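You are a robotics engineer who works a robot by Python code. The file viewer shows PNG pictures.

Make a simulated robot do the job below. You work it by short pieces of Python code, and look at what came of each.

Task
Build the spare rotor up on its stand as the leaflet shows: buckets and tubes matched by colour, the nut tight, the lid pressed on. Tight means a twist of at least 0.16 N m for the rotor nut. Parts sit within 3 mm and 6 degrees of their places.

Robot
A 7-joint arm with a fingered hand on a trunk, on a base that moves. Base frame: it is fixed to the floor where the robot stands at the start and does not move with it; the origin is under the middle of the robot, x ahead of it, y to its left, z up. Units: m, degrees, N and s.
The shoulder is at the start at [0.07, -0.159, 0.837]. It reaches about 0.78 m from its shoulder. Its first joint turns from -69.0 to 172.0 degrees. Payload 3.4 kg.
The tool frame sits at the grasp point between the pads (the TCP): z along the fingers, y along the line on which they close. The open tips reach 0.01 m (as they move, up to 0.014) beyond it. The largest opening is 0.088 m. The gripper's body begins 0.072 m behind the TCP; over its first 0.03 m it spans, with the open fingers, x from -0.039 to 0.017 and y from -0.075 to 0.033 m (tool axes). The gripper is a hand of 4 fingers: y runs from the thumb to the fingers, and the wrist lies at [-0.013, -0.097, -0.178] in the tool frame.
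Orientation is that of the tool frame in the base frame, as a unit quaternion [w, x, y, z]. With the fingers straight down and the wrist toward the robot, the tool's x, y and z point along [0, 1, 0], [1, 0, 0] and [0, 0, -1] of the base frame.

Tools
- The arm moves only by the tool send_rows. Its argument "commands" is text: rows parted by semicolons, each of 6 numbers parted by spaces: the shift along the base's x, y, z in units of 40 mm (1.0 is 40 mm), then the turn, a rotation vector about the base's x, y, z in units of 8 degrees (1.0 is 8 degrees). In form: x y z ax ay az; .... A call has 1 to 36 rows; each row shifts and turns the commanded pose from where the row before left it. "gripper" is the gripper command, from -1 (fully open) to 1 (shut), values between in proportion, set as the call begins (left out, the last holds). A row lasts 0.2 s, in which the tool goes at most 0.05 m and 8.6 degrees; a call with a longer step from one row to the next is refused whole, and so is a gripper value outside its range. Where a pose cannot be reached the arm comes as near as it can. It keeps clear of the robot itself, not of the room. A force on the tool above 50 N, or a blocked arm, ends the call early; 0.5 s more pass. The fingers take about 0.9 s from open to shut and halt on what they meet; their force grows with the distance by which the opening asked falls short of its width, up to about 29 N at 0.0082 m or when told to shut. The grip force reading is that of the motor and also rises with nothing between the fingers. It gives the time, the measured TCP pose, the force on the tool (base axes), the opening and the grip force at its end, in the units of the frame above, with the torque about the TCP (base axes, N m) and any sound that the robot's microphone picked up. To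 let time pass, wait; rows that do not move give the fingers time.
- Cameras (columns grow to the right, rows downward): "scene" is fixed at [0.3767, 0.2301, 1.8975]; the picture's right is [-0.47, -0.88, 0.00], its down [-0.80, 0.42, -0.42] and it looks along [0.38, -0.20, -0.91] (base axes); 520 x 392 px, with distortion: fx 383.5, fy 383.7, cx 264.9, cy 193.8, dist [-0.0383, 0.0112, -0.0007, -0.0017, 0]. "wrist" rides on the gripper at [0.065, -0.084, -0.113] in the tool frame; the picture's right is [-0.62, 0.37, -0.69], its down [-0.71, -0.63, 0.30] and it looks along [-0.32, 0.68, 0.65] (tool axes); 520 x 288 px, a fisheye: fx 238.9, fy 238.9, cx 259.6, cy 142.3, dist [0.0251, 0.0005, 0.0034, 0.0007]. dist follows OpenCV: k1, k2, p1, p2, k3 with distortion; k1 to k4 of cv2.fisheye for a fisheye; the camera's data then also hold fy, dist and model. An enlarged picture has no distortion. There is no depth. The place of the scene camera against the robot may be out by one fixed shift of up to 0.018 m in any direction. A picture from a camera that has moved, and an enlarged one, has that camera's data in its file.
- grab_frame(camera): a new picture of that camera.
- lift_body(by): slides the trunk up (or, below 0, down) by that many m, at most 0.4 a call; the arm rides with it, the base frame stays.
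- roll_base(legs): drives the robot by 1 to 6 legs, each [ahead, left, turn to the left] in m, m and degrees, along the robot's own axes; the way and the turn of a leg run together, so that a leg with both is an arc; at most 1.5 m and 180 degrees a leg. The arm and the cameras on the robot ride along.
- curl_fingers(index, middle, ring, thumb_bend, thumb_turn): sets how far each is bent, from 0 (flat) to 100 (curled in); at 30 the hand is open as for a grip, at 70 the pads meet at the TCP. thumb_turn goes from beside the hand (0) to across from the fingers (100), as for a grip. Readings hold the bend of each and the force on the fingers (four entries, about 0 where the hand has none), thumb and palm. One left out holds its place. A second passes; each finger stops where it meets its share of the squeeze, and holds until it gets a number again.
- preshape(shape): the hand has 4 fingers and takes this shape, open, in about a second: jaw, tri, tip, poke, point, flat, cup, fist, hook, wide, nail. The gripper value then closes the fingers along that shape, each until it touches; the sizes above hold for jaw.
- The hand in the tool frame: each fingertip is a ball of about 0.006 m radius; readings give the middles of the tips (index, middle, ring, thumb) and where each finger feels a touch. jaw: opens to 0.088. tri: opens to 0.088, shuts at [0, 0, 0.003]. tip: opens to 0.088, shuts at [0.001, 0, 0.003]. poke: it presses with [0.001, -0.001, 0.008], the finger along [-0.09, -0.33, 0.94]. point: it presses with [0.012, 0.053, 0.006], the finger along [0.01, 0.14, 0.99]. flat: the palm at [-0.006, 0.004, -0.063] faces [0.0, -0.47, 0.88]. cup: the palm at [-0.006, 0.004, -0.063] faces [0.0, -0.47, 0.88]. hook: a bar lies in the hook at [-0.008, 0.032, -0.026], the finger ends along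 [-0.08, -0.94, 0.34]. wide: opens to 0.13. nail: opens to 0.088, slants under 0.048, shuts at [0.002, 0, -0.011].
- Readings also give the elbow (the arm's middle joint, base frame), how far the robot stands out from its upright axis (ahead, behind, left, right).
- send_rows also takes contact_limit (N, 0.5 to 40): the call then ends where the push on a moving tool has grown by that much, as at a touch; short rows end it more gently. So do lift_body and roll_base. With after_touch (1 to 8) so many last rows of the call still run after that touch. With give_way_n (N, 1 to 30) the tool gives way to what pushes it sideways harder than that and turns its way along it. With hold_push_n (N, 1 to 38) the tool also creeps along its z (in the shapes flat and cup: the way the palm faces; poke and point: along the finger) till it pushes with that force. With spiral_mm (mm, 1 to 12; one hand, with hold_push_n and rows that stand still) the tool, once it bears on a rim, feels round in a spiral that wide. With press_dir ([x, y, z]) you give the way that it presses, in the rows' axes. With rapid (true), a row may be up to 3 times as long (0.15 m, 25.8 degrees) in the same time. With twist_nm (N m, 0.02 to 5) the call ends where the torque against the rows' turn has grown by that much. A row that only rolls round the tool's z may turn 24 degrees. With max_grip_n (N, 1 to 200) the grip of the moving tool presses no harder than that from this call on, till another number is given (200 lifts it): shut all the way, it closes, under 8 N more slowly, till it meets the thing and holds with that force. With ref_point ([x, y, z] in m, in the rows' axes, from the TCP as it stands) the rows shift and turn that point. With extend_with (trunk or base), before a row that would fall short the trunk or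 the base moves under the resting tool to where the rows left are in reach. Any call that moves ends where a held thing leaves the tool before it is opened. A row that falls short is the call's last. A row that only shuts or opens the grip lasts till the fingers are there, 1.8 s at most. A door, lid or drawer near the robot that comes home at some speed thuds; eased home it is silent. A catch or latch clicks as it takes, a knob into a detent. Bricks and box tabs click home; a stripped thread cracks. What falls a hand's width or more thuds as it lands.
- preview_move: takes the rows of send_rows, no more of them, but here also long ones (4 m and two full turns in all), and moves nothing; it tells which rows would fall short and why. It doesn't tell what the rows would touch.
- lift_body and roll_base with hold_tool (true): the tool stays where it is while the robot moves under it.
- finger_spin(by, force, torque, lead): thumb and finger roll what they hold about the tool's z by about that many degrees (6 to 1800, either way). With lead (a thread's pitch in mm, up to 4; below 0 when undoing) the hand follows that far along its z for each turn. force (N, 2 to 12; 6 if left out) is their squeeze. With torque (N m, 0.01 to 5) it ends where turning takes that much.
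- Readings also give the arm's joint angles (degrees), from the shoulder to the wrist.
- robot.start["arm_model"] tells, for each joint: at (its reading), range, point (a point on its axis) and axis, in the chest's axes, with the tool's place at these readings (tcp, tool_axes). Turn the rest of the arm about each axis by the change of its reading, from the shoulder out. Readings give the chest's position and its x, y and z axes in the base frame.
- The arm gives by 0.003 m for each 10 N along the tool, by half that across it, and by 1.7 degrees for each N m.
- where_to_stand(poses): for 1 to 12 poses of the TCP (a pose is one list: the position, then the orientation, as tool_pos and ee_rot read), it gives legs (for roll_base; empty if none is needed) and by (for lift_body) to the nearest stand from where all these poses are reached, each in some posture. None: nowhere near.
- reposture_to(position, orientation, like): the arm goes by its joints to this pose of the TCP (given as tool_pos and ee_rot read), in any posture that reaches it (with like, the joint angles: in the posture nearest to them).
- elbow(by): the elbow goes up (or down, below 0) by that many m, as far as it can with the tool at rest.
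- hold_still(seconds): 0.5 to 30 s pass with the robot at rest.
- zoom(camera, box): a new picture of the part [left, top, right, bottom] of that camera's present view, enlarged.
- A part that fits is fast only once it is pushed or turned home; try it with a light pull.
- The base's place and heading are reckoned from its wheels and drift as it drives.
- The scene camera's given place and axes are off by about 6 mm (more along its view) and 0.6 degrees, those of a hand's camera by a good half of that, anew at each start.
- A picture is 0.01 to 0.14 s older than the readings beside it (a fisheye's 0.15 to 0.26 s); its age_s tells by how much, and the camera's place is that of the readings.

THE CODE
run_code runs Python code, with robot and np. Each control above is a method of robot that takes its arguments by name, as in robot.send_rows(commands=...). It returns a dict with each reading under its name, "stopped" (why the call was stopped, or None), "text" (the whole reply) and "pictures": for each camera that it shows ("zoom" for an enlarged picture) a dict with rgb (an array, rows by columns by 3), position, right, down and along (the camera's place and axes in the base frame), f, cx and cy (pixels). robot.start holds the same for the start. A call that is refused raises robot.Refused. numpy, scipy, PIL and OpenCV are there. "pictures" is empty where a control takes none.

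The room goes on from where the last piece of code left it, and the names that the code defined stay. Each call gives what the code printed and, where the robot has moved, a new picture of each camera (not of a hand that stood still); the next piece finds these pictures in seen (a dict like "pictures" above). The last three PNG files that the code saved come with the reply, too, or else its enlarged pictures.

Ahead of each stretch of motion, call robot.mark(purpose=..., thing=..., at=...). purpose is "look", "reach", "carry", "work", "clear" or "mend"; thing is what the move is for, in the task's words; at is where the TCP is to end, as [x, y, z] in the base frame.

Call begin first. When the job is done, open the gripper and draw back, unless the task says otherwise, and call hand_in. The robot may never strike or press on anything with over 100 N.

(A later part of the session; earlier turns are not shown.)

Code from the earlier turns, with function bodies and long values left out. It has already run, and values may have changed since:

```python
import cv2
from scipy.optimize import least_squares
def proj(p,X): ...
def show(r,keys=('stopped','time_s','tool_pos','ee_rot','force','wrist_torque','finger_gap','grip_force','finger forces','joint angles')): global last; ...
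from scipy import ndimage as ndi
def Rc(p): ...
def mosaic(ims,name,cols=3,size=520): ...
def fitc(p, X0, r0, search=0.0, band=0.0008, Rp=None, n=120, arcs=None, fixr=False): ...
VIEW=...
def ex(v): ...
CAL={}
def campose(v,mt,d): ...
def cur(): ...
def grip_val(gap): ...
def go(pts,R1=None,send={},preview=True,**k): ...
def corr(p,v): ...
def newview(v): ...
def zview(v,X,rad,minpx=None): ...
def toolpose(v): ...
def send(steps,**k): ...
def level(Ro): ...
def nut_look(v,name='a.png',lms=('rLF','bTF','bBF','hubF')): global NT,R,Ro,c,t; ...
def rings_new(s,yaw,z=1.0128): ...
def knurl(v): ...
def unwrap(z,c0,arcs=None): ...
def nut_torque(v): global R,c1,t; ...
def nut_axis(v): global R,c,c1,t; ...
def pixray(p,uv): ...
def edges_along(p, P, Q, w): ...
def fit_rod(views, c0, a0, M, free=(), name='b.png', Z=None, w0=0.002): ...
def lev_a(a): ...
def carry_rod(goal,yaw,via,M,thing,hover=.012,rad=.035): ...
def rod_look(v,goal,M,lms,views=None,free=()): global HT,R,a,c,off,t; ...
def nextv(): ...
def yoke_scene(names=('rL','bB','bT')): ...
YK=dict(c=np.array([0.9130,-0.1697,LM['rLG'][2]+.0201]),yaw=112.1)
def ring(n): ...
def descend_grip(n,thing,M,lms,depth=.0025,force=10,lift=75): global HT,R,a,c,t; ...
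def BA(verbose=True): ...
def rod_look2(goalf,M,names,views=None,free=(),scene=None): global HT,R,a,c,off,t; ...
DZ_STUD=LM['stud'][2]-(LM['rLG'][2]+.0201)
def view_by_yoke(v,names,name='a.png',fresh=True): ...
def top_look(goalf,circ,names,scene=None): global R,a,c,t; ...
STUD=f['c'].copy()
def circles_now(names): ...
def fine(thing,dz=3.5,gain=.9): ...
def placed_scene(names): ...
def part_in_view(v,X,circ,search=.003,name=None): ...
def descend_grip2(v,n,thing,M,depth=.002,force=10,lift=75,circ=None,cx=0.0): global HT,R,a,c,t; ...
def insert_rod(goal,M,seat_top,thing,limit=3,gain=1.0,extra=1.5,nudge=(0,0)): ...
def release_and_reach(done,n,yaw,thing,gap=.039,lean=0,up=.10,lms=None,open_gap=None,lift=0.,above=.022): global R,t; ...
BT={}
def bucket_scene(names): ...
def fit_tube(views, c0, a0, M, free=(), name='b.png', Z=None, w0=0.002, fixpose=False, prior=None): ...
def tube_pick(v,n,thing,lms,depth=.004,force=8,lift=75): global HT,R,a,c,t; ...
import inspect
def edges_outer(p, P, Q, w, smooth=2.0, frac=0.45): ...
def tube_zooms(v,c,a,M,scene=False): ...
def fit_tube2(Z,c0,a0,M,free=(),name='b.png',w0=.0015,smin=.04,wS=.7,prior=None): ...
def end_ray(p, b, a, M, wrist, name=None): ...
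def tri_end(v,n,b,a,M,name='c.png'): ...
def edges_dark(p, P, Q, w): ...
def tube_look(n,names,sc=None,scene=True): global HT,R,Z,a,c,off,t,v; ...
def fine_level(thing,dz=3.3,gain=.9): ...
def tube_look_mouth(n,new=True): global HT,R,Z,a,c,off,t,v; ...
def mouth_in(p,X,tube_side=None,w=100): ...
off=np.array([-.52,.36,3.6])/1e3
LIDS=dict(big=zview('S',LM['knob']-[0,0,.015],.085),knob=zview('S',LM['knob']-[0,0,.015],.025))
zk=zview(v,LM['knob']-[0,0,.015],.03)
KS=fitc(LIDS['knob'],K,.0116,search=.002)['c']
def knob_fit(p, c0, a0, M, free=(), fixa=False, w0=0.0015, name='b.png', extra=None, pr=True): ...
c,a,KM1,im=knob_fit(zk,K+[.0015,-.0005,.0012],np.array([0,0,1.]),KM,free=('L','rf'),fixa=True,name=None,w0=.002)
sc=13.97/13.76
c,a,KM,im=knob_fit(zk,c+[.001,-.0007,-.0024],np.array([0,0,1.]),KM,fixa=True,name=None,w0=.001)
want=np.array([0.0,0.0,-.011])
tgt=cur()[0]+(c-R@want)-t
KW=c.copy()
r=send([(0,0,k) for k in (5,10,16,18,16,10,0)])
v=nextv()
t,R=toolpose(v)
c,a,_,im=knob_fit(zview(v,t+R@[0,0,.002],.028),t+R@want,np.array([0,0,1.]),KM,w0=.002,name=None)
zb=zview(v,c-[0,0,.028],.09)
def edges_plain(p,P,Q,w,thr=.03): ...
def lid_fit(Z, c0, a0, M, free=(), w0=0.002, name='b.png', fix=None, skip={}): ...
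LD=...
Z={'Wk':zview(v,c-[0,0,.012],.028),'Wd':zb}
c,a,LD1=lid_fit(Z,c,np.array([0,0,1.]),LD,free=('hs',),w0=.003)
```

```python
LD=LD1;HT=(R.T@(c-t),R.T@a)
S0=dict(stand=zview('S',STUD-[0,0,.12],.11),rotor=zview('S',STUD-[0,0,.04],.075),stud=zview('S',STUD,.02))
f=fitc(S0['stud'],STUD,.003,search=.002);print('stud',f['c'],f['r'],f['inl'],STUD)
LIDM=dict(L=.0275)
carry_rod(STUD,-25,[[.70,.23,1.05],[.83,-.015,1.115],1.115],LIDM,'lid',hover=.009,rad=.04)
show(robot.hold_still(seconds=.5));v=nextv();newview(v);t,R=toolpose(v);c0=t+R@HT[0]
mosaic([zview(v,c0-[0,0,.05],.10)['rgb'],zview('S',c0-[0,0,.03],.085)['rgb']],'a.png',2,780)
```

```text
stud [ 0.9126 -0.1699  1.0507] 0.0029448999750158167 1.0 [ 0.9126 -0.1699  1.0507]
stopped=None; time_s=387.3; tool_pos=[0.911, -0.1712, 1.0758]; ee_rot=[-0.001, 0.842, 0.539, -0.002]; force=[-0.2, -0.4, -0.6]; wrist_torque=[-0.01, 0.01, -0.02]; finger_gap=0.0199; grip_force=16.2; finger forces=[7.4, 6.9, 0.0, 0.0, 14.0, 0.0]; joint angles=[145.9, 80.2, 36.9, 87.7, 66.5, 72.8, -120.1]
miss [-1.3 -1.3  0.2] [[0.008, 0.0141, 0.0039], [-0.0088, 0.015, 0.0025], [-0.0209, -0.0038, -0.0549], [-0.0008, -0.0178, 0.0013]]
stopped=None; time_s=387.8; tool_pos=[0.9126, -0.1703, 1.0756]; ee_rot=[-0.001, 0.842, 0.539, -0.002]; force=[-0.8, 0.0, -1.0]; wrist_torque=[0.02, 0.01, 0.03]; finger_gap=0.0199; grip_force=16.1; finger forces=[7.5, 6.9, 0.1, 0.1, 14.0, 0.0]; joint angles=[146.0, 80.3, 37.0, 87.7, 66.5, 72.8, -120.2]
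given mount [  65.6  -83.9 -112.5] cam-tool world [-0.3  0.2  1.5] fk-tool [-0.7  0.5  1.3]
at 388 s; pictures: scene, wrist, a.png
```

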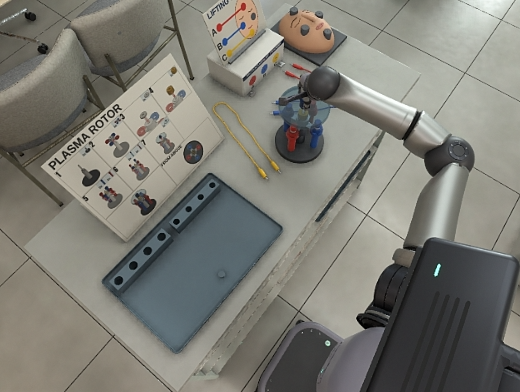

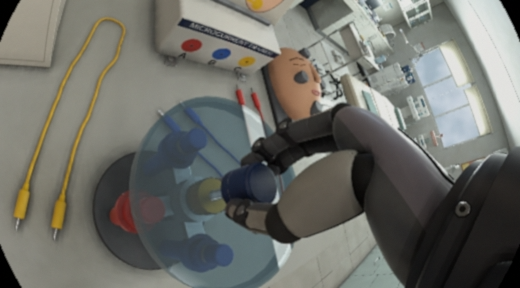

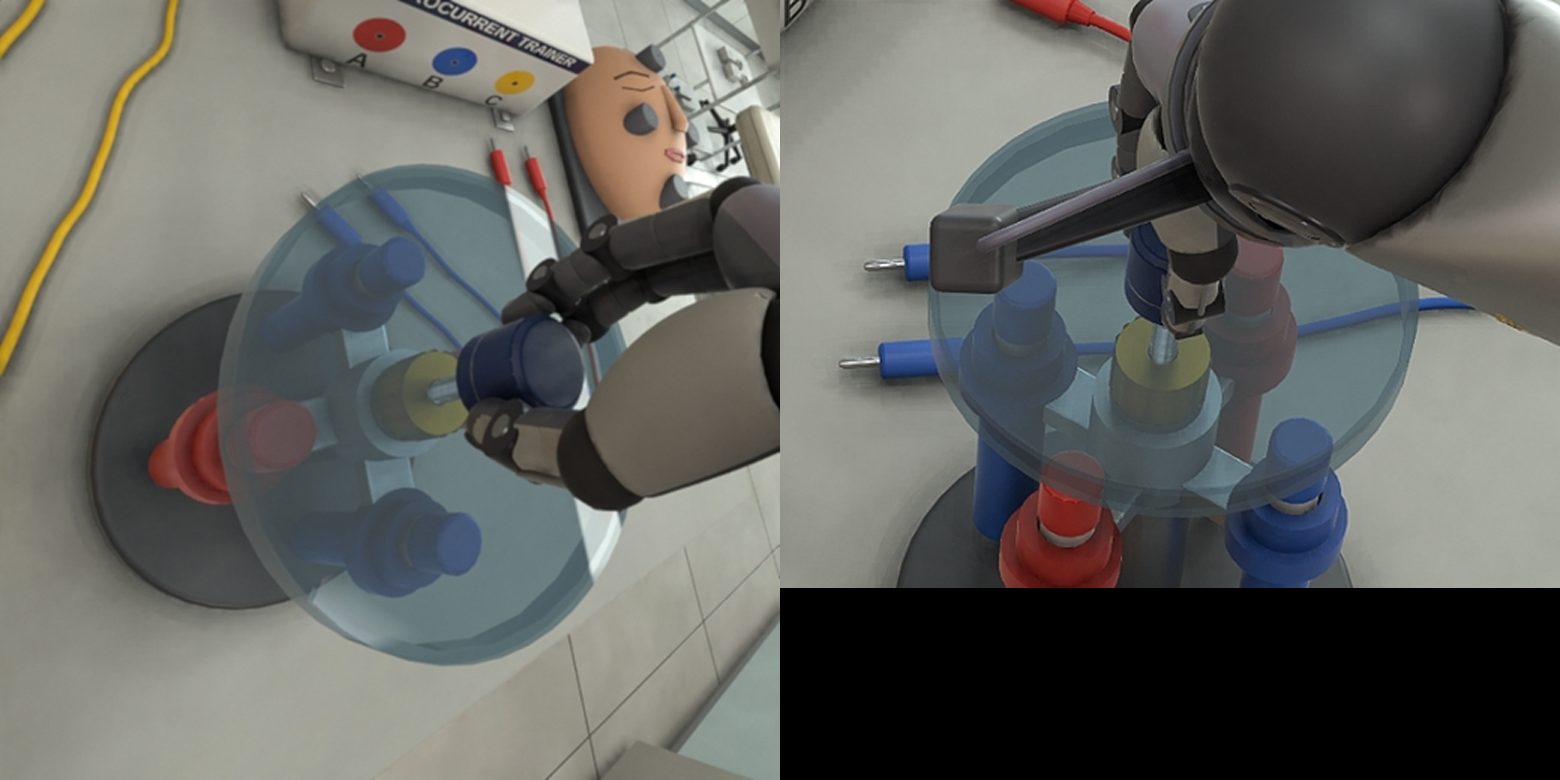

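```python
FE={}
for n in ('rL','rR','bT','bB'):
    p=S0['rotor'];az=np.degrees(np.arctan2(*(p['position']-BT[n])[[1,0]]));f=fitc(p,BT[n],.01389,arcs=[(az-125,az+125)],band=.001,fixr=True);FE[n]=(f['c'],.01389,115);print(n,((f['c']-BT[n])*1e3).round(2),round(f['inl'],2))
p=S0['stud'];f=fitc(p,YK['c'],.0175,search=.002,arcs=[(143-110,143+110)]);print('hub',f['c'],f['r'],f['inl']);FE['hub']=(np.r_[YK['c']],f['r'],100)
FE['nut']=(STUD+[0,0,.0203-DZ_STUD],.013655,95)
def view_by_arcs(v,FE,names,name='a.png'):
    VIEW[v]['skip']=True;CAL[v]=np.zeros(6);Z={n:zview(v,FE[n][0],FE[n][1]*1.3+.006) for n in names};Z={n:z for n,z in Z.items() if z is not None}
    for it,w in enumerate((.0022,.0012,.0007,.0005)):
        D=[]
        for n,z in Z.items():
            p=corr(z,v);X,r_,ww=FE[n];az=np.arctan2(*(p['position']-X)[[1,0]]);th=az+np.radians(np.arange(-ww,ww+1,3));E=np.stack([np.cos(th),np.sin(th),0*th],1);P=X+r_*E
            uv=edges_plain(p,P,P+.001*E,max(2.5,w*p['f']/np.linalg.norm(p['position']-X)),thr=.015);D.append((n,pixray(p,uv)@Rc(p),uv))
        def res(x):
            tt,RR=campose(v,CAL['mount'],x);o=[]
            for n,dc,uv in D:
                d=dc@RR.T;X,r_,_=FE[n];o.append((np.linalg.norm((tt+d*((X[2]-tt[2])/d[:,2])[:,None]-X)[:,:2],axis=1)-r_)*1e3)
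            return np.concatenate(o+[x[:3]/.002*.15,x[3:]/np.radians([.15,.15,.4])*.3])
        s=least_squares(res,CAL[v],x_scale=1e-3,loss='cauchy',f_scale=.4 if it==0 else .15);CAL[v]=s.x
    k=0;ims=[];rep={}
    for n,dc,uv in D:
        im=Z[n]['rgb'].copy()
        for q,e in zip(uv,s.fun[k:k+len(uv)]): cv2.circle(im,tuple(np.round(q).astype(int)),2,(0,255,0) if abs(e)<.2 else (255,0,255),-1)
        rep[n]='%d/%d'%((np.abs(s.fun[k:k+len(uv)])<.2).sum(),len(uv));k+=len(uv);ims.append(im)
    if name: mosaic(ims,name,5,312)
    print('view shift',(s.x[:3]*1e3).round(1),np.degrees(s.x[3:]).round(2),rep)
def lid_look(new=True,names=('rL','bT','bB','hub','nut')):
    global v,t,R,c,a,HT,off
    if new: v=nextv();newview(v)
    view_by_arcs(v,FE,names);t,R=toolpose(v);c0=t+R@HT[0]
    Z={'Wk':zview(v,c0-[0,0,.012],.028),'Wd':zview(v,c0-[0,0,.028],.09)};c,a,_=lid_fit(Z,c0,R@HT[1],LD,w0=.0015,name='b.png',skip={'Wk':(-1,)});HT=(R.T@(c-t),R.T@a)
    off=c-.0275*a-STUD;print('top in tool',(HT[0]*1e3).round(1),'socket - tip',(off*1e3).round(2))
    cs,as_,_=lid_fit({'Sd':zview('S',c0-[0,0,.028],.085)},c,a,LD,w0=.0015,name='c.png',fix=lambda cc,aa:np.r_[(cc[2]-c[2])*3,(aa-a)[:2]*.1]);print('scene: socket - tip',((cs-.0275*as_-STUD)*1e3).round(2))
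lid_look(False)
```

```text
rL [-0.   -0.38  0.  ] 0.88
rR [0.17 0.25 0.  ] 0.92
bT [-0.08  0.27  0.  ] 0.92
bB [0.08 0.14 0.  ] 0.92
hub [ 0.9102 -0.1715  1.0125] 0.016549263011455366 0.684931506849315
view shift [-1.   0.3 -0.6] [-0.46 -0.51  0.13] {'rL': '62/77', 'bT': '68/77', 'bB': '70/77', 'hub': '15/64', 'nut': '62/64'}
lid top [ 0.9121 -0.17    1.0867] tilt [-0.22  0.15] med 0.055 {} ['Wk-1 0.01/24', 'Wkhf 0.08/53', 'WkL 0.00/46', 'WdL 0.02/74', 'WdL -0.05/120', 'Wdhs 0.00/74']
top in tool [  0.2   0.5 -11.7] socket - tip [-0.42 -0.19  8.54]
lid top [ 0.9132 -0.1709  1.0867] tilt [0.42 0.16] med 0.046 {} ['SdL -0.01/74', 'SdL 0.00/121', 'Sdhs 0.01/74']
scene: socket - tip [ 0.45 -1.11  8.54]
at 388 s; pictures: a.png, b.png, c.png
```

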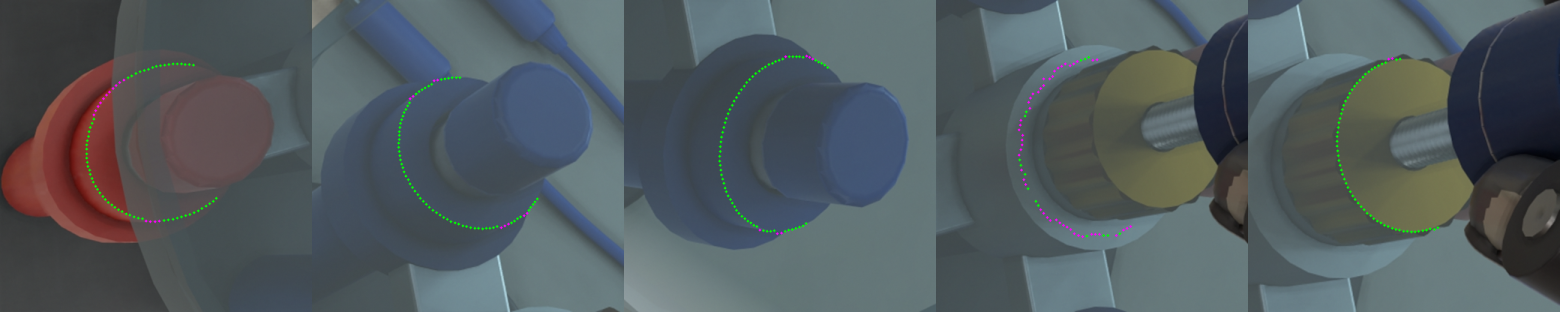

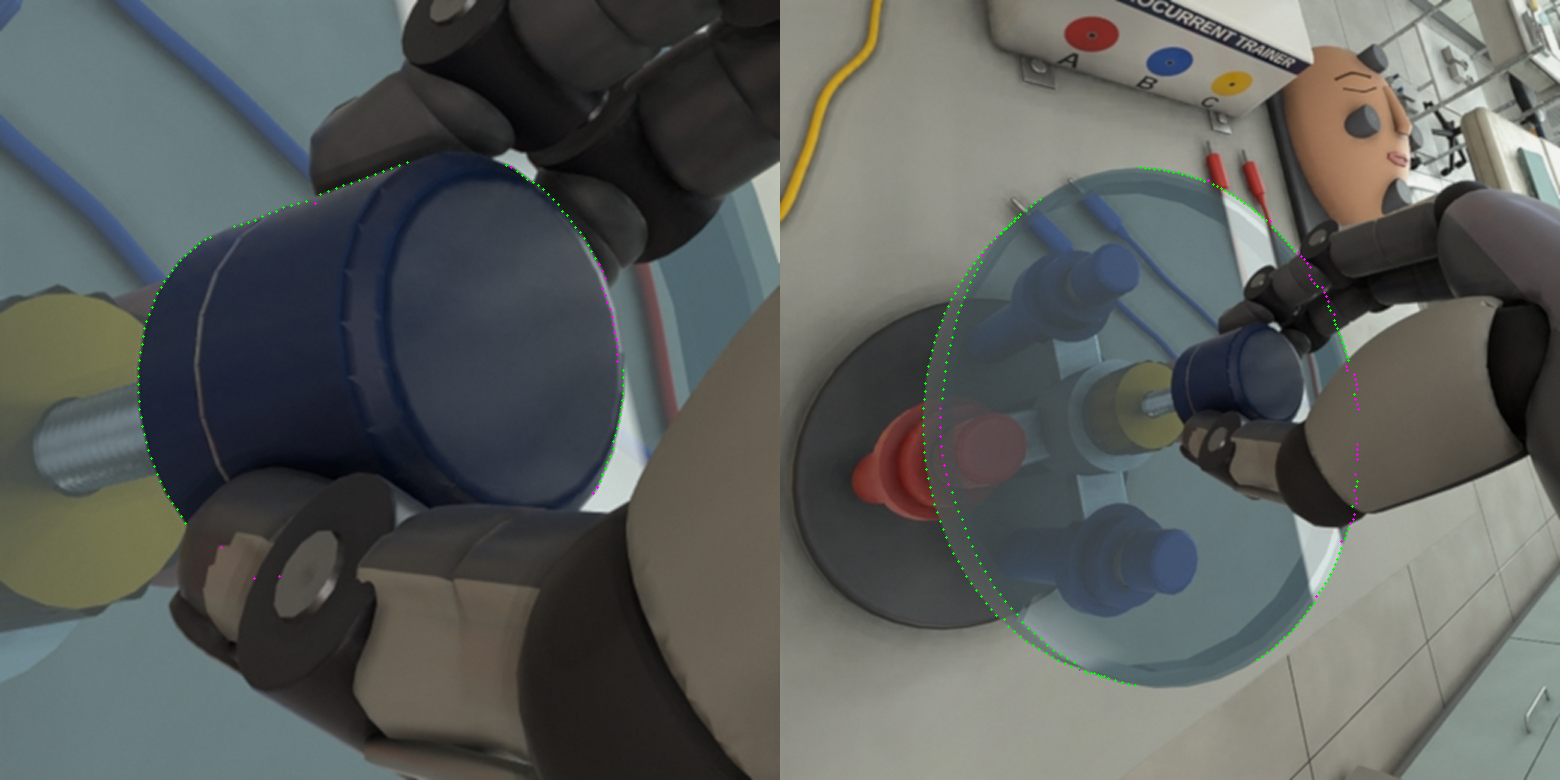

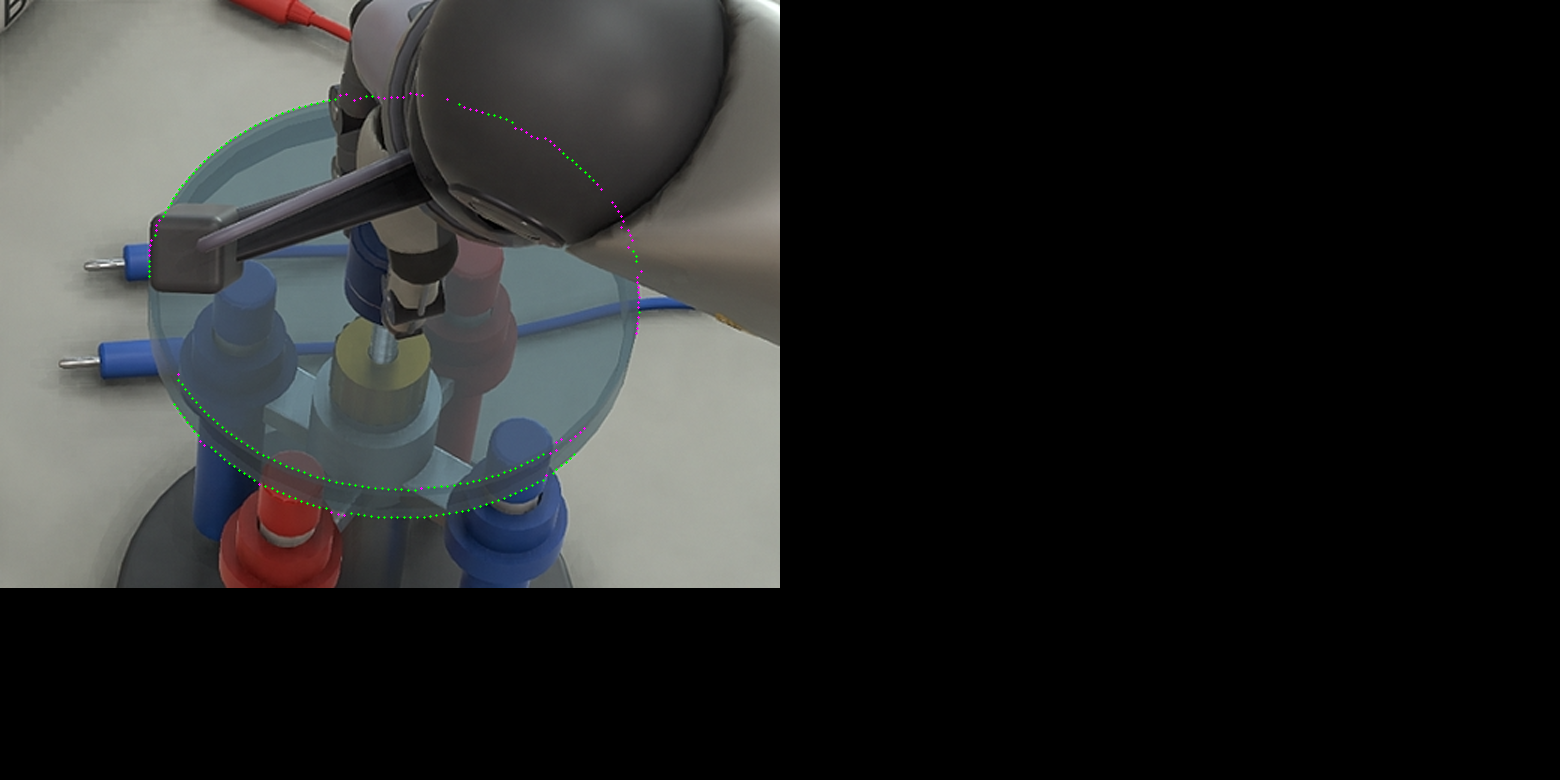

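```python
exec(inspect.getsource(view_by_arcs).replace("np.radians([.15,.15,.4])*.3","np.radians([.1,.1,.4])*1.5").replace("loss='cauchy',f_scale=.4 if it==0 else .15","loss='soft_l1',f_scale=.4 if it==0 else .15"))
lid_look(False,names=('rL','bT','bB','nut'))
def lid_tri():
    global off
    cs,as_,_=lid_fit({'Sd':zview('S',c-[0,0,.028],.085)},c,a,LD,w0=.0015,name=None,fix=lambda cc,aa:np.r_[(cc[2]-c[2])*3,(aa-a)[:2]*.1])
    L=[]
    for q,o in ((c-.0275*a,campose(v,CAL['mount'],CAL[v])[0]),(cs-.0275*as_,S0['stud']['position'])): d=q-o;L.append((q-STUD,d/np.linalg.norm(d)))
    A=sum(np.eye(3)-np.outer(d,d) for q,d in L);X=np.linalg.solve(A,sum((np.eye(3)-np.outer(d,d))@q for q,d in L));print('both views: socket - tip',(X*1e3).round(2),'gap',round(np.linalg.norm(np.cross(X-L[0][0],L[0][1]))*2e3,2));return X
X=lid_tri()
```

```text
view shift [-0.5 -0.3 -0.8] [-0.01 -0.05  0.07] {'rL': '60/77', 'bT': '61/77', 'bB': '70/77', 'nut': '29/64'}
lid top [ 0.9126 -0.1706  1.0865] tilt [ 0.11 -0.19] med 0.056 {} ['Wk-1 0.01/24', 'Wkhf 0.11/53', 'WkL 0.02/46', 'WdL 0.02/74', 'WdL -0.05/113', 'Wdhs -0.01/74']
top in tool [  0.2   0.4 -11.8] socket - tip [-0.02 -0.65  8.34]
lid top [ 0.9134 -0.1709  1.0865] tilt [ 0.4  -0.16] med 0.065 {} ['SdL -0.00/74', 'SdL -0.03/118', 'Sdhs 0.00/74']
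scene: socket - tip [ 0.58 -0.98  8.33]
lid top [ 0.9133 -0.1708  1.0865] tilt [ 0.44 -0.82] med 0.082 {} ['SdL 0.00/74', 'SdL -0.06/120', 'Sdhs -0.03/74']
both views: socket - tip [-0.35  0.06  9.46] gap 0.25
at 388 s; pictures: a.png, b.png, c.png
```

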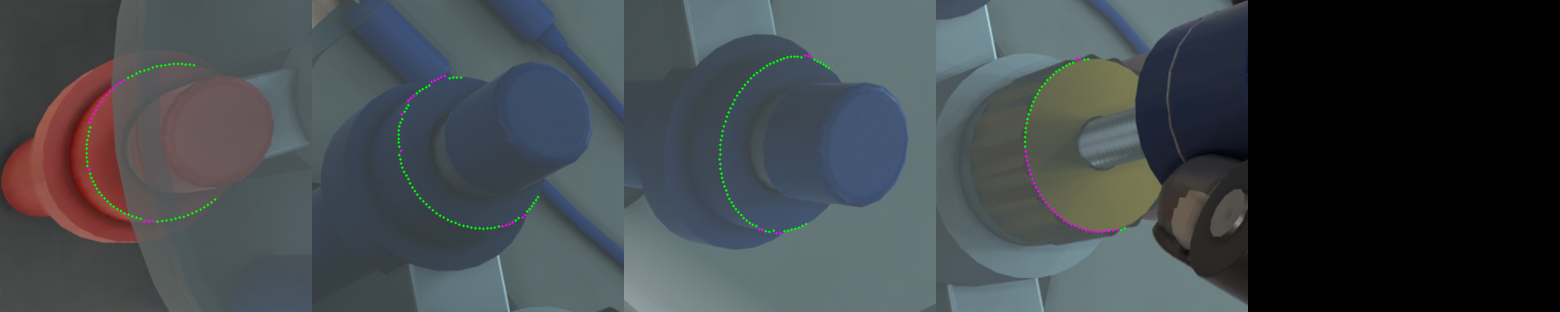

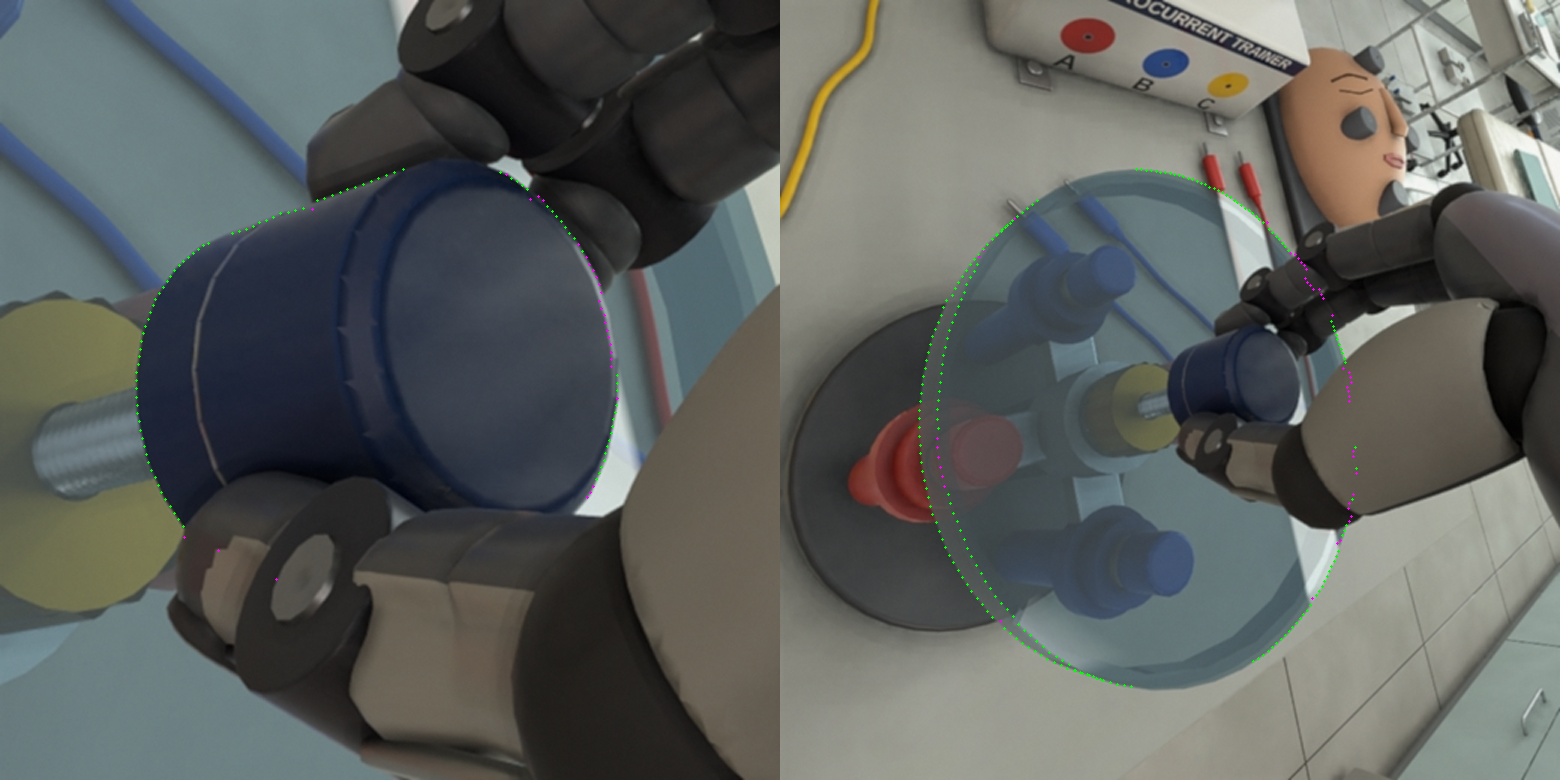

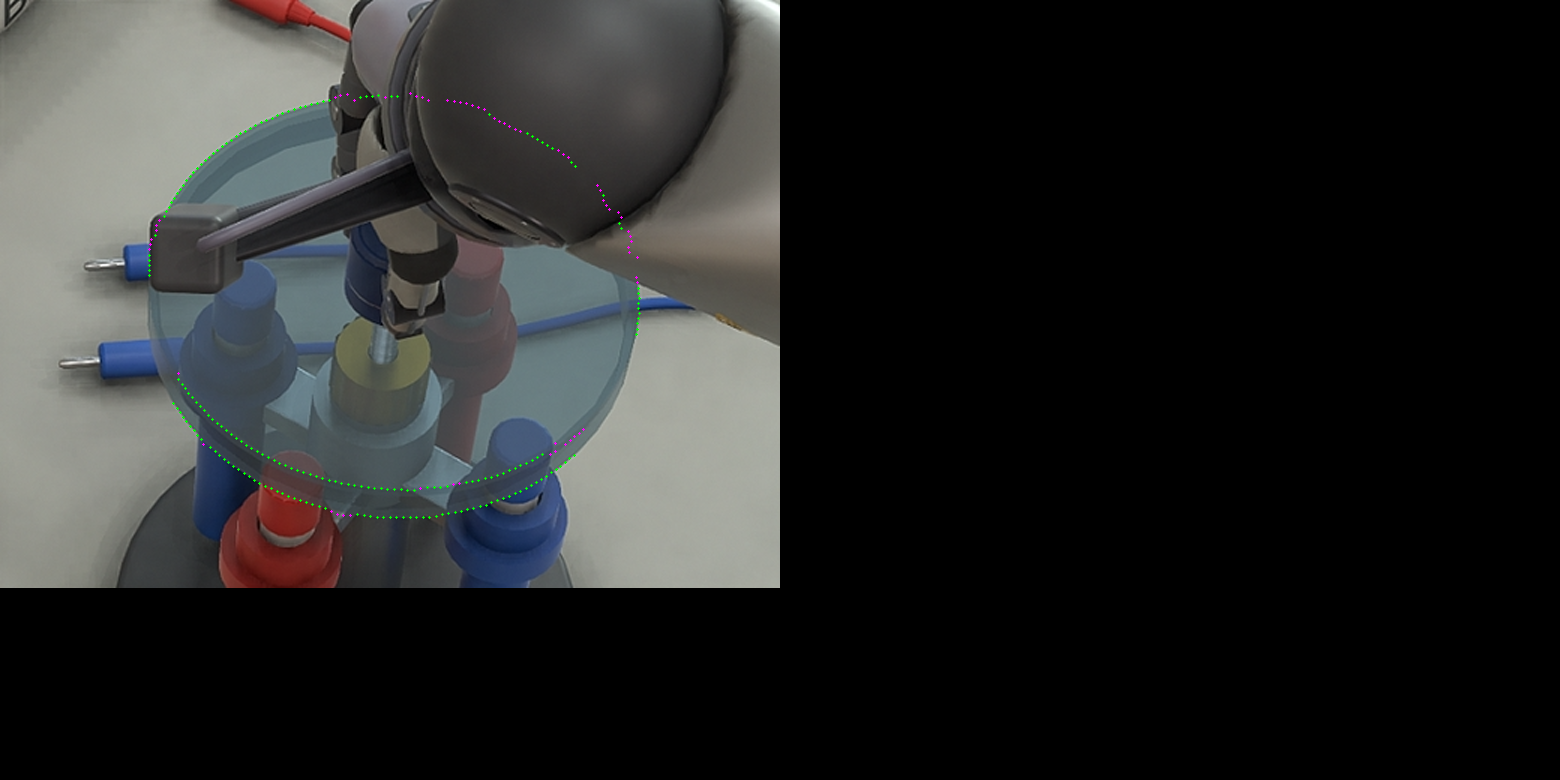

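```python
p=cur()[0];ZH=p[2]
robot.mark(purpose='carry',thing='lid',at=(p+[.0003,0,-.019]).round(4).tolist())
r=send([(.3,.05,-3),(0,0,-3)]+[(0,0,-2)]*10,contact_limit=4)
print(r['text'])
```

```text
stopped=stopped in row 11: the force on the tool changed by as much as was asked; the commanded pose now lies on the row's line, as far along as the tool got; time_s=390.5; tool_pos=[0.912, -0.1707, 1.0589]; ee_rot=[0.0, 0.842, 0.539, -0.001]; force=[0.6, 0.1, 0.0]; wrist_torque=[0.0, -0.02, -0.02]; finger_gap=0.0191; grip_force=16.4; finger forces=[9.5, 7.4, 0.0, 0.0, 14.7, 0.0]; joint angles=[144.5, 80.8, 35.8, 88.3, 65.5, 70.5, -118.6]
  moved mm [ -0.6  -0.4 -16.7] yaw -24.7 ['touch: [[0.0063, 0.012, 0.0034], [-0.0054, 0.0114, 0.0027], -, [-0.0004, -0.014, 0.0024]]', "joints allow a turn about the tool's z of: [90.0, -30.0]", "stopped in row 11: the force on the tool changed by as much as was asked; the commanded pose now lies on the row's line, as far along as the tool got"]
time_s: 390.5
tool_pos: [0.912, -0.1707, 1.0589]
ee_rot: [0.0, 0.842, 0.539, -0.001]
force: [0.6, 0.1, 0.0]
wrist_torque: [0.0, -0.02, -0.02]
finger_gap: 0.0191
grip_force: 16.4
shape: tri
bend: [62.0, 62.0, 100.0, 59.0, 100.0]
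finger forces: [9.5, 7.4, 0.0, 0.0, 14.7, 0.0]
fingertips: [[0.007, 0.0139, 0.0033], [-0.0074, 0.0153, 0.0033], [-0.0208, -0.0029, -0.057], [-0.0008, -0.0178, 0.0013]]
touch: [[0.0063, 0.012, 0.0034], [-0.0054, 0.0114, 0.0027], -, [-0.0004, -0.014, 0.0024]]
joint angles: [144.5, 80.8, 35.8, 88.3, 65.5, 70.5, -118.6]
elbow: [0.5552, -0.2667, 1.231]
joints allow a turn about the tool's z of: [90.0, -30.0]
trunk travel left (down, up): [-0.819, 0.021]
robot x, y, heading: [0.242, 0.0605, 27.6]
stands out: [0.523, 0.245, 0.262, 0.559]
chest position: [0.2444, 0.0572, 1.1961]
chest axes: [[0.8864, 0.4629, -0.0003], [-0.4629, 0.8864, 0.0018], [0.0011, -0.0014, 1.0]]
stopped in row 11: the force on the tool changed by as much as was asked; the commanded pose now lies on the row's line, as far along as the tool got
at 391 s; pictures: scene, wrist
```

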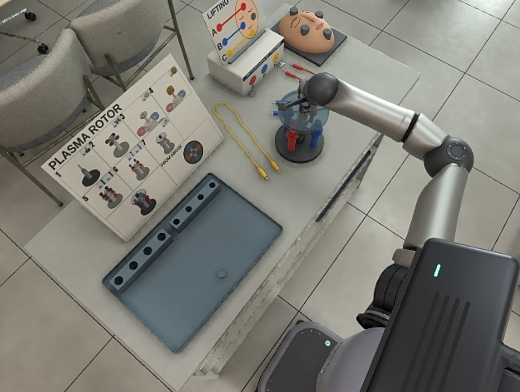

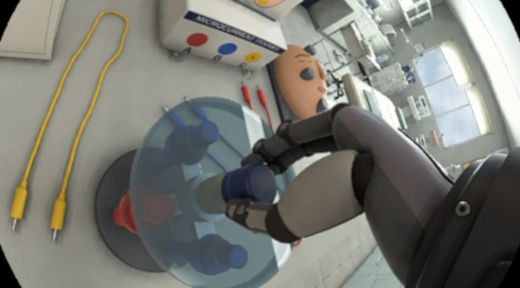

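```python
show(robot.hold_still(seconds=.5));lid_look(names=('rL','bT','bB'));X=lid_tri();print('knob top above tip',(c[2]-STUD[2])*1e3)
```

```text
stopped=None; time_s=391.0; tool_pos=[0.912, -0.1708, 1.059]; ee_rot=[0.0, 0.842, 0.539, -0.001]; force=[0.5, -0.1, 0.5]; wrist_torque=[-0.03, -0.08, 0.02]; finger_gap=0.0191; grip_force=16.5; finger forces=[9.5, 7.3, 0.0, 0.1, 14.9, 0.0]; joint angles=[144.5, 80.8, 35.8, 88.3, 65.5, 70.5, -118.5]
given mount [  67.2  -82.5 -110.6] cam-tool world [ 1.6  1.1 -0.4] fk-tool [-0.1  1.4  0. ]
view shift [ 0.3  0.4 -1.5] [ 0.   -0.    0.08] {'rL': '60/77', 'bT': '70/77', 'bB': '66/77'}
lid top [ 0.9128 -0.1706  1.0692] tilt [-0.   -0.16] med 0.061 {} ['Wk-1 0.01/24', 'Wkhf 0.13/53', 'WkL 0.00/45', 'WdL 0.01/74', 'WdL -0.05/118', 'Wdhs -0.01/74']
top in tool [  0.    0.5 -11.6] socket - tip [ 0.22 -0.7  -9.02]
lid top [ 0.9131 -0.1705  1.0692] tilt [0.32 0.1 ] med 0.054 {} ['SdL 0.00/74', 'SdL -0.04/123', 'Sdhs -0.01/74']
scene: socket - tip [ 0.35 -0.68 -9.02]
lid top [ 0.9131 -0.1705  1.0692] tilt [0.32 0.1 ] med 0.059 {} ['SdL -0.00/74', 'SdL -0.04/123', 'Sdhs -0.01/74']
both views: socket - tip [ 0.11 -0.47 -8.66] gap 0.05
knob top above tip 18.484851144071833
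at 391 s; pictures: scene, wrist, a.png, b.png, c.png
```

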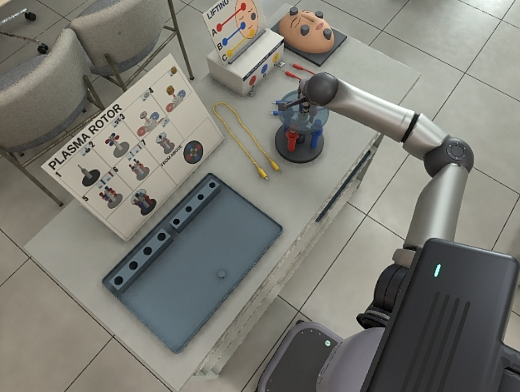

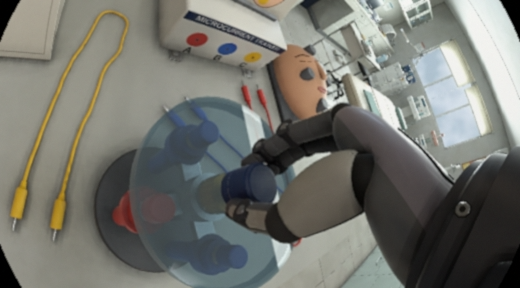

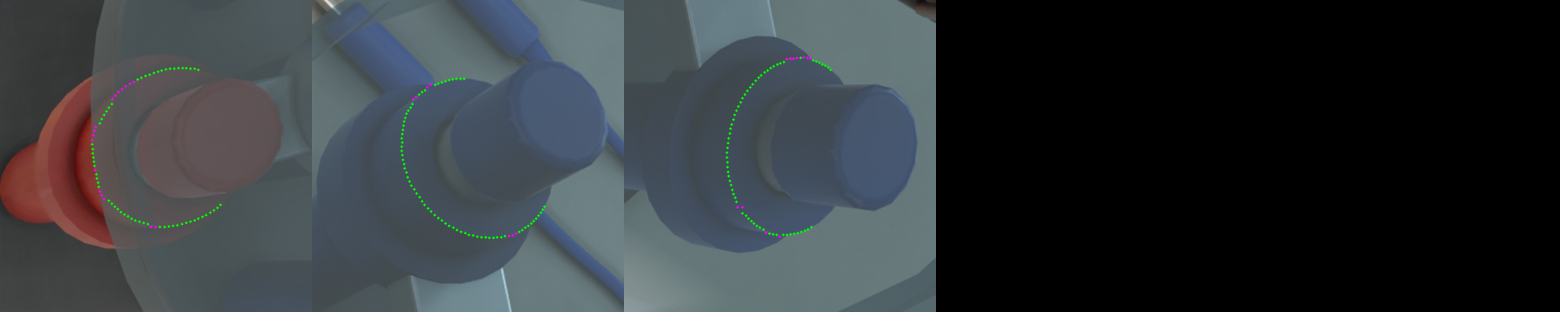

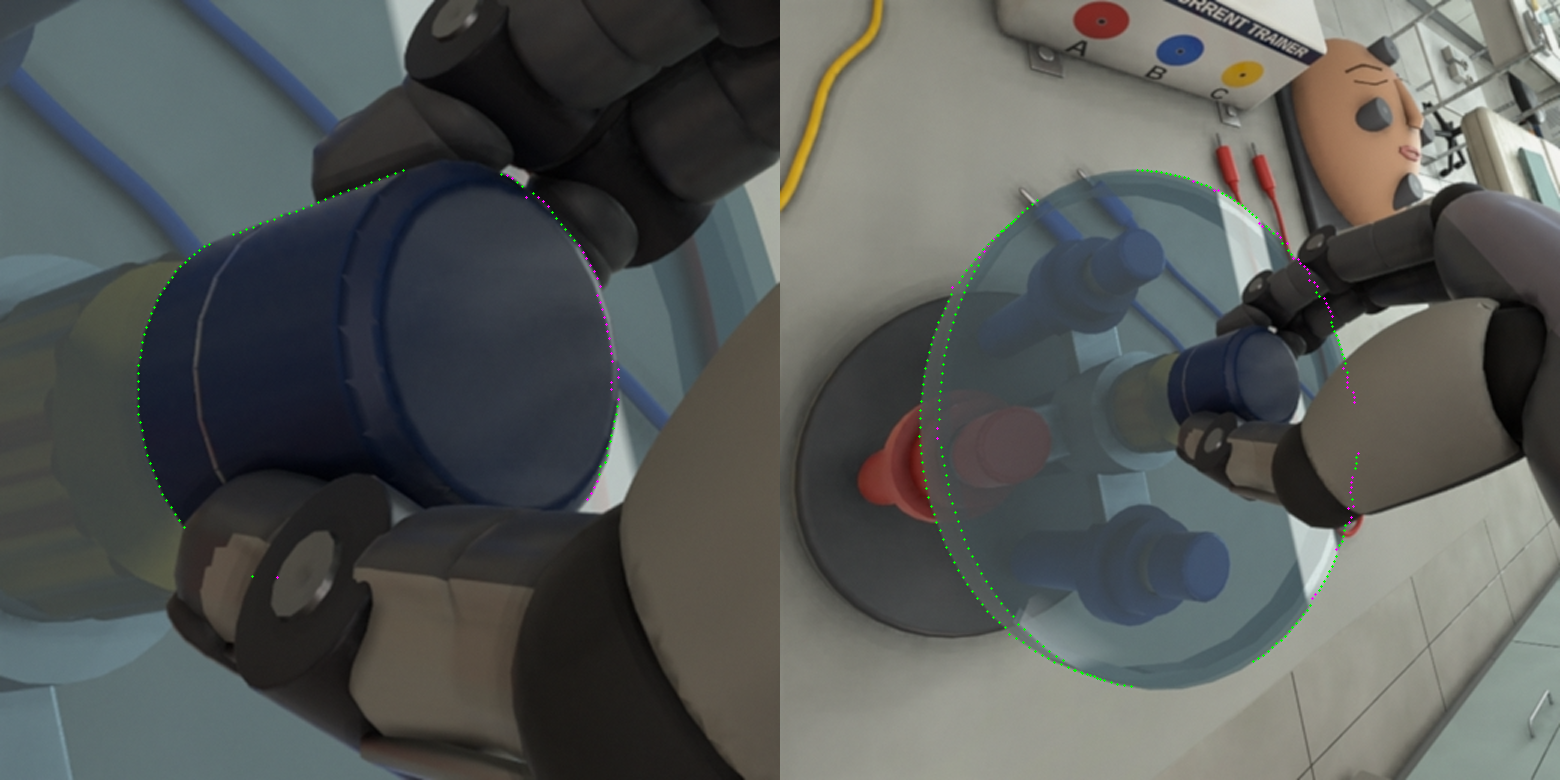

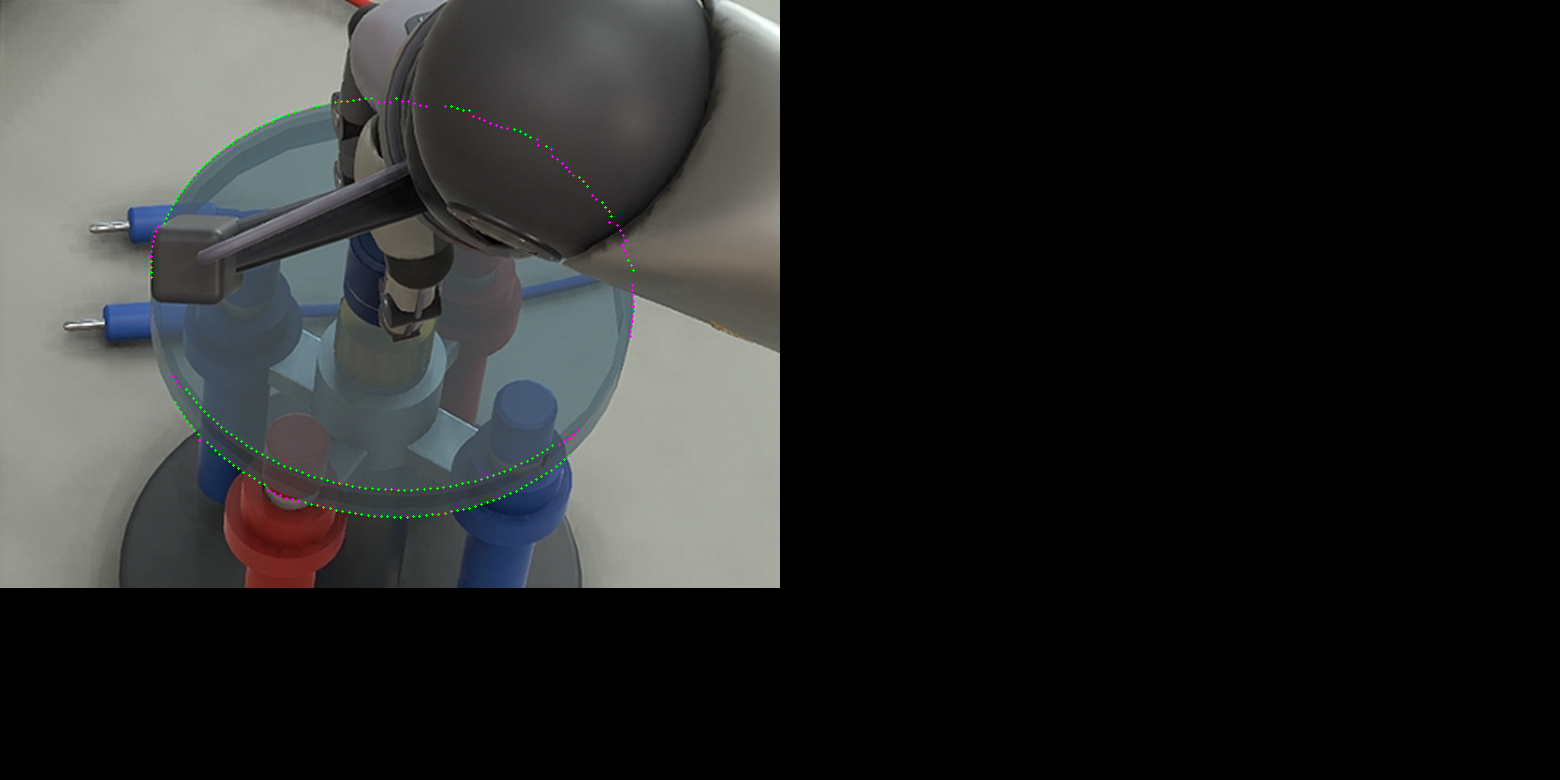

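```python
p=cur()[0]
robot.mark(purpose='work',thing='lid',at=(p+[0,.0003,-.003]).round(4).tolist())
r=send([(0,.15,-1.2),(0,.15,-1.2)]+[(0,0,-1.2)]*10,contact_limit=20,max_grip_n=22)
print(r['text'])
```

```text
stopped=None; time_s=393.8; tool_pos=[0.9131, -0.1706, 1.0546]; ee_rot=[0.004, 0.842, 0.54, 0.004]; force=[1.0, -4.3, 17.6]; wrist_torque=[-0.04, -0.01, -0.09]; finger_gap=0.0191; grip_force=21.9; finger forces=[12.7, 14.7, 0.0, 0.0, 22.8, 0.0]; joint angles=[143.7, 80.6, 35.5, 88.3, 64.9, 69.2, -117.6]
  moved mm [ 1.1  0.2 -4.4] yaw -24.7 ['touch: [[0.0058, 0.0117, 0.0028], [-0.0057, 0.013, 0.0033], -, [-0.0003, -0.0137, 0.0021]]', "joints allow a turn about the tool's z of: [90.0, -30.0]", 'heard: snap']
time_s: 393.8
tool_pos: [0.9131, -0.1706, 1.0546]
ee_rot: [0.004, 0.842, 0.54, 0.004]
force: [1.0, -4.3, 17.6]
wrist_torque: [-0.04, -0.01, -0.09]
finger_gap: 0.0191
grip_force: 21.9
shape: tri
bend: [62.0, 62.0, 100.0, 60.0, 100.0]
finger forces: [12.7, 14.7, 0.0, 0.0, 22.8, 0.0]
fingertips: [[0.0075, 0.0156, 0.0038], [-0.0074, 0.0153, 0.0033], [-0.0208, -0.0029, -0.057], [-0.0012, -0.0167, 0.0007]]
touch: [[0.0058, 0.0117, 0.0028], [-0.0057, 0.013, 0.0033], -, [-0.0003, -0.0137, 0.0021]]
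joint angles: [143.7, 80.6, 35.5, 88.3, 64.9, 69.2, -117.6]
elbow: [0.5543, -0.2668, 1.2346]
joints allow a turn about the tool's z of: [90.0, -30.0]
trunk travel left (down, up): [-0.819, 0.021]
robot x, y, heading: [0.2421, 0.0604, 27.6]
stands out: [0.523, 0.245, 0.262, 0.558]
chest position: [0.242, 0.0572, 1.1957]
chest axes: [[0.8865, 0.4627, 0.0021], [-0.4627, 0.8865, 0.0005], [-0.0016, -0.0015, 1.0]]
heard: snap
at 394 s; pictures: scene, wrist
```

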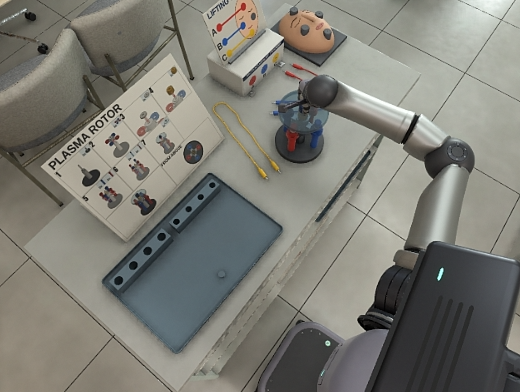

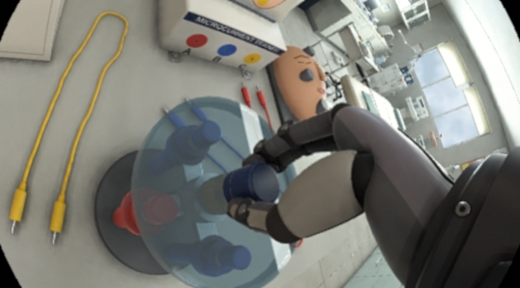

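```python
lid_look(names=('rL','bT','bB'));print('pressed: knob top above tip',(c[2]-STUD[2])*1e3)
p=cur()[0]
robot.mark(purpose='work',thing='lid',at=(p+[0,0,.003]).round(4).tolist())
r=send([(0,0,3),(0,0,3),(0,0,2.5),(0,0,0),(0,0,0),(0,0,0)])
```

```text
given mount [  65.9  -84.1 -111.8] cam-tool world [-0.4  0.6  0.8] fk-tool [-0.6  1.9  1.2]
view shift [-0.7  0.9  0.5] [ 0.   -0.01 -0.01] {'rL': '55/77', 'bT': '69/77', 'bB': '72/77'}
lid top [ 0.9133 -0.1706  1.0681] tilt [-0.01  0.01] med 0.054 {} ['Wk-1 0.02/24', 'Wkhf 0.10/53', 'WkL -0.03/44', 'WdL 0.01/74', 'WdL -0.04/115', 'Wdhs 0.01/74']
top in tool [ -0.4   1.2 -13. ] socket - tip [  0.68  -0.7  -10.13]
lid top [ 0.9135 -0.1705  1.068 ] tilt [0.36 0.04] med 0.058 {} ['SdL 0.01/74', 'SdL -0.04/123', 'Sdhs -0.02/74']
scene: socket - tip [  0.77  -0.68 -10.15]
pressed: knob top above tip 17.366013065825967
stopped=None; time_s=395.1; tool_pos=[0.9118, -0.1691, 1.055]; ee_rot=[0.001, 0.843, 0.539, 0.0]; force=[-0.4, -1.6, 5.4]; wrist_torque=[-0.02, -0.04, -0.08]; finger_gap=0.0186; grip_force=22.0; finger forces=[10.8, 11.9, 0.0, 0.0, 21.7, 0.1]; joint angles=[144.2, 80.7, 35.5, 88.3, 65.3, 70.0, -118.0]
  moved mm [-1.3  1.5  0.4] yaw -24.8 ['mean force: [-0.58, -1.92, 5.45]', 'touch: [[0.0071, 0.0119, 0.0034], [-0.006, 0.0131, 0.0031], -, [0.0006, -0.0142, 0.0015]]', "joints allow a turn about the tool's z of: [90.0, -30.0]"]
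at 395 s; pictures: scene, wrist, a.png, b.png, c.png
```

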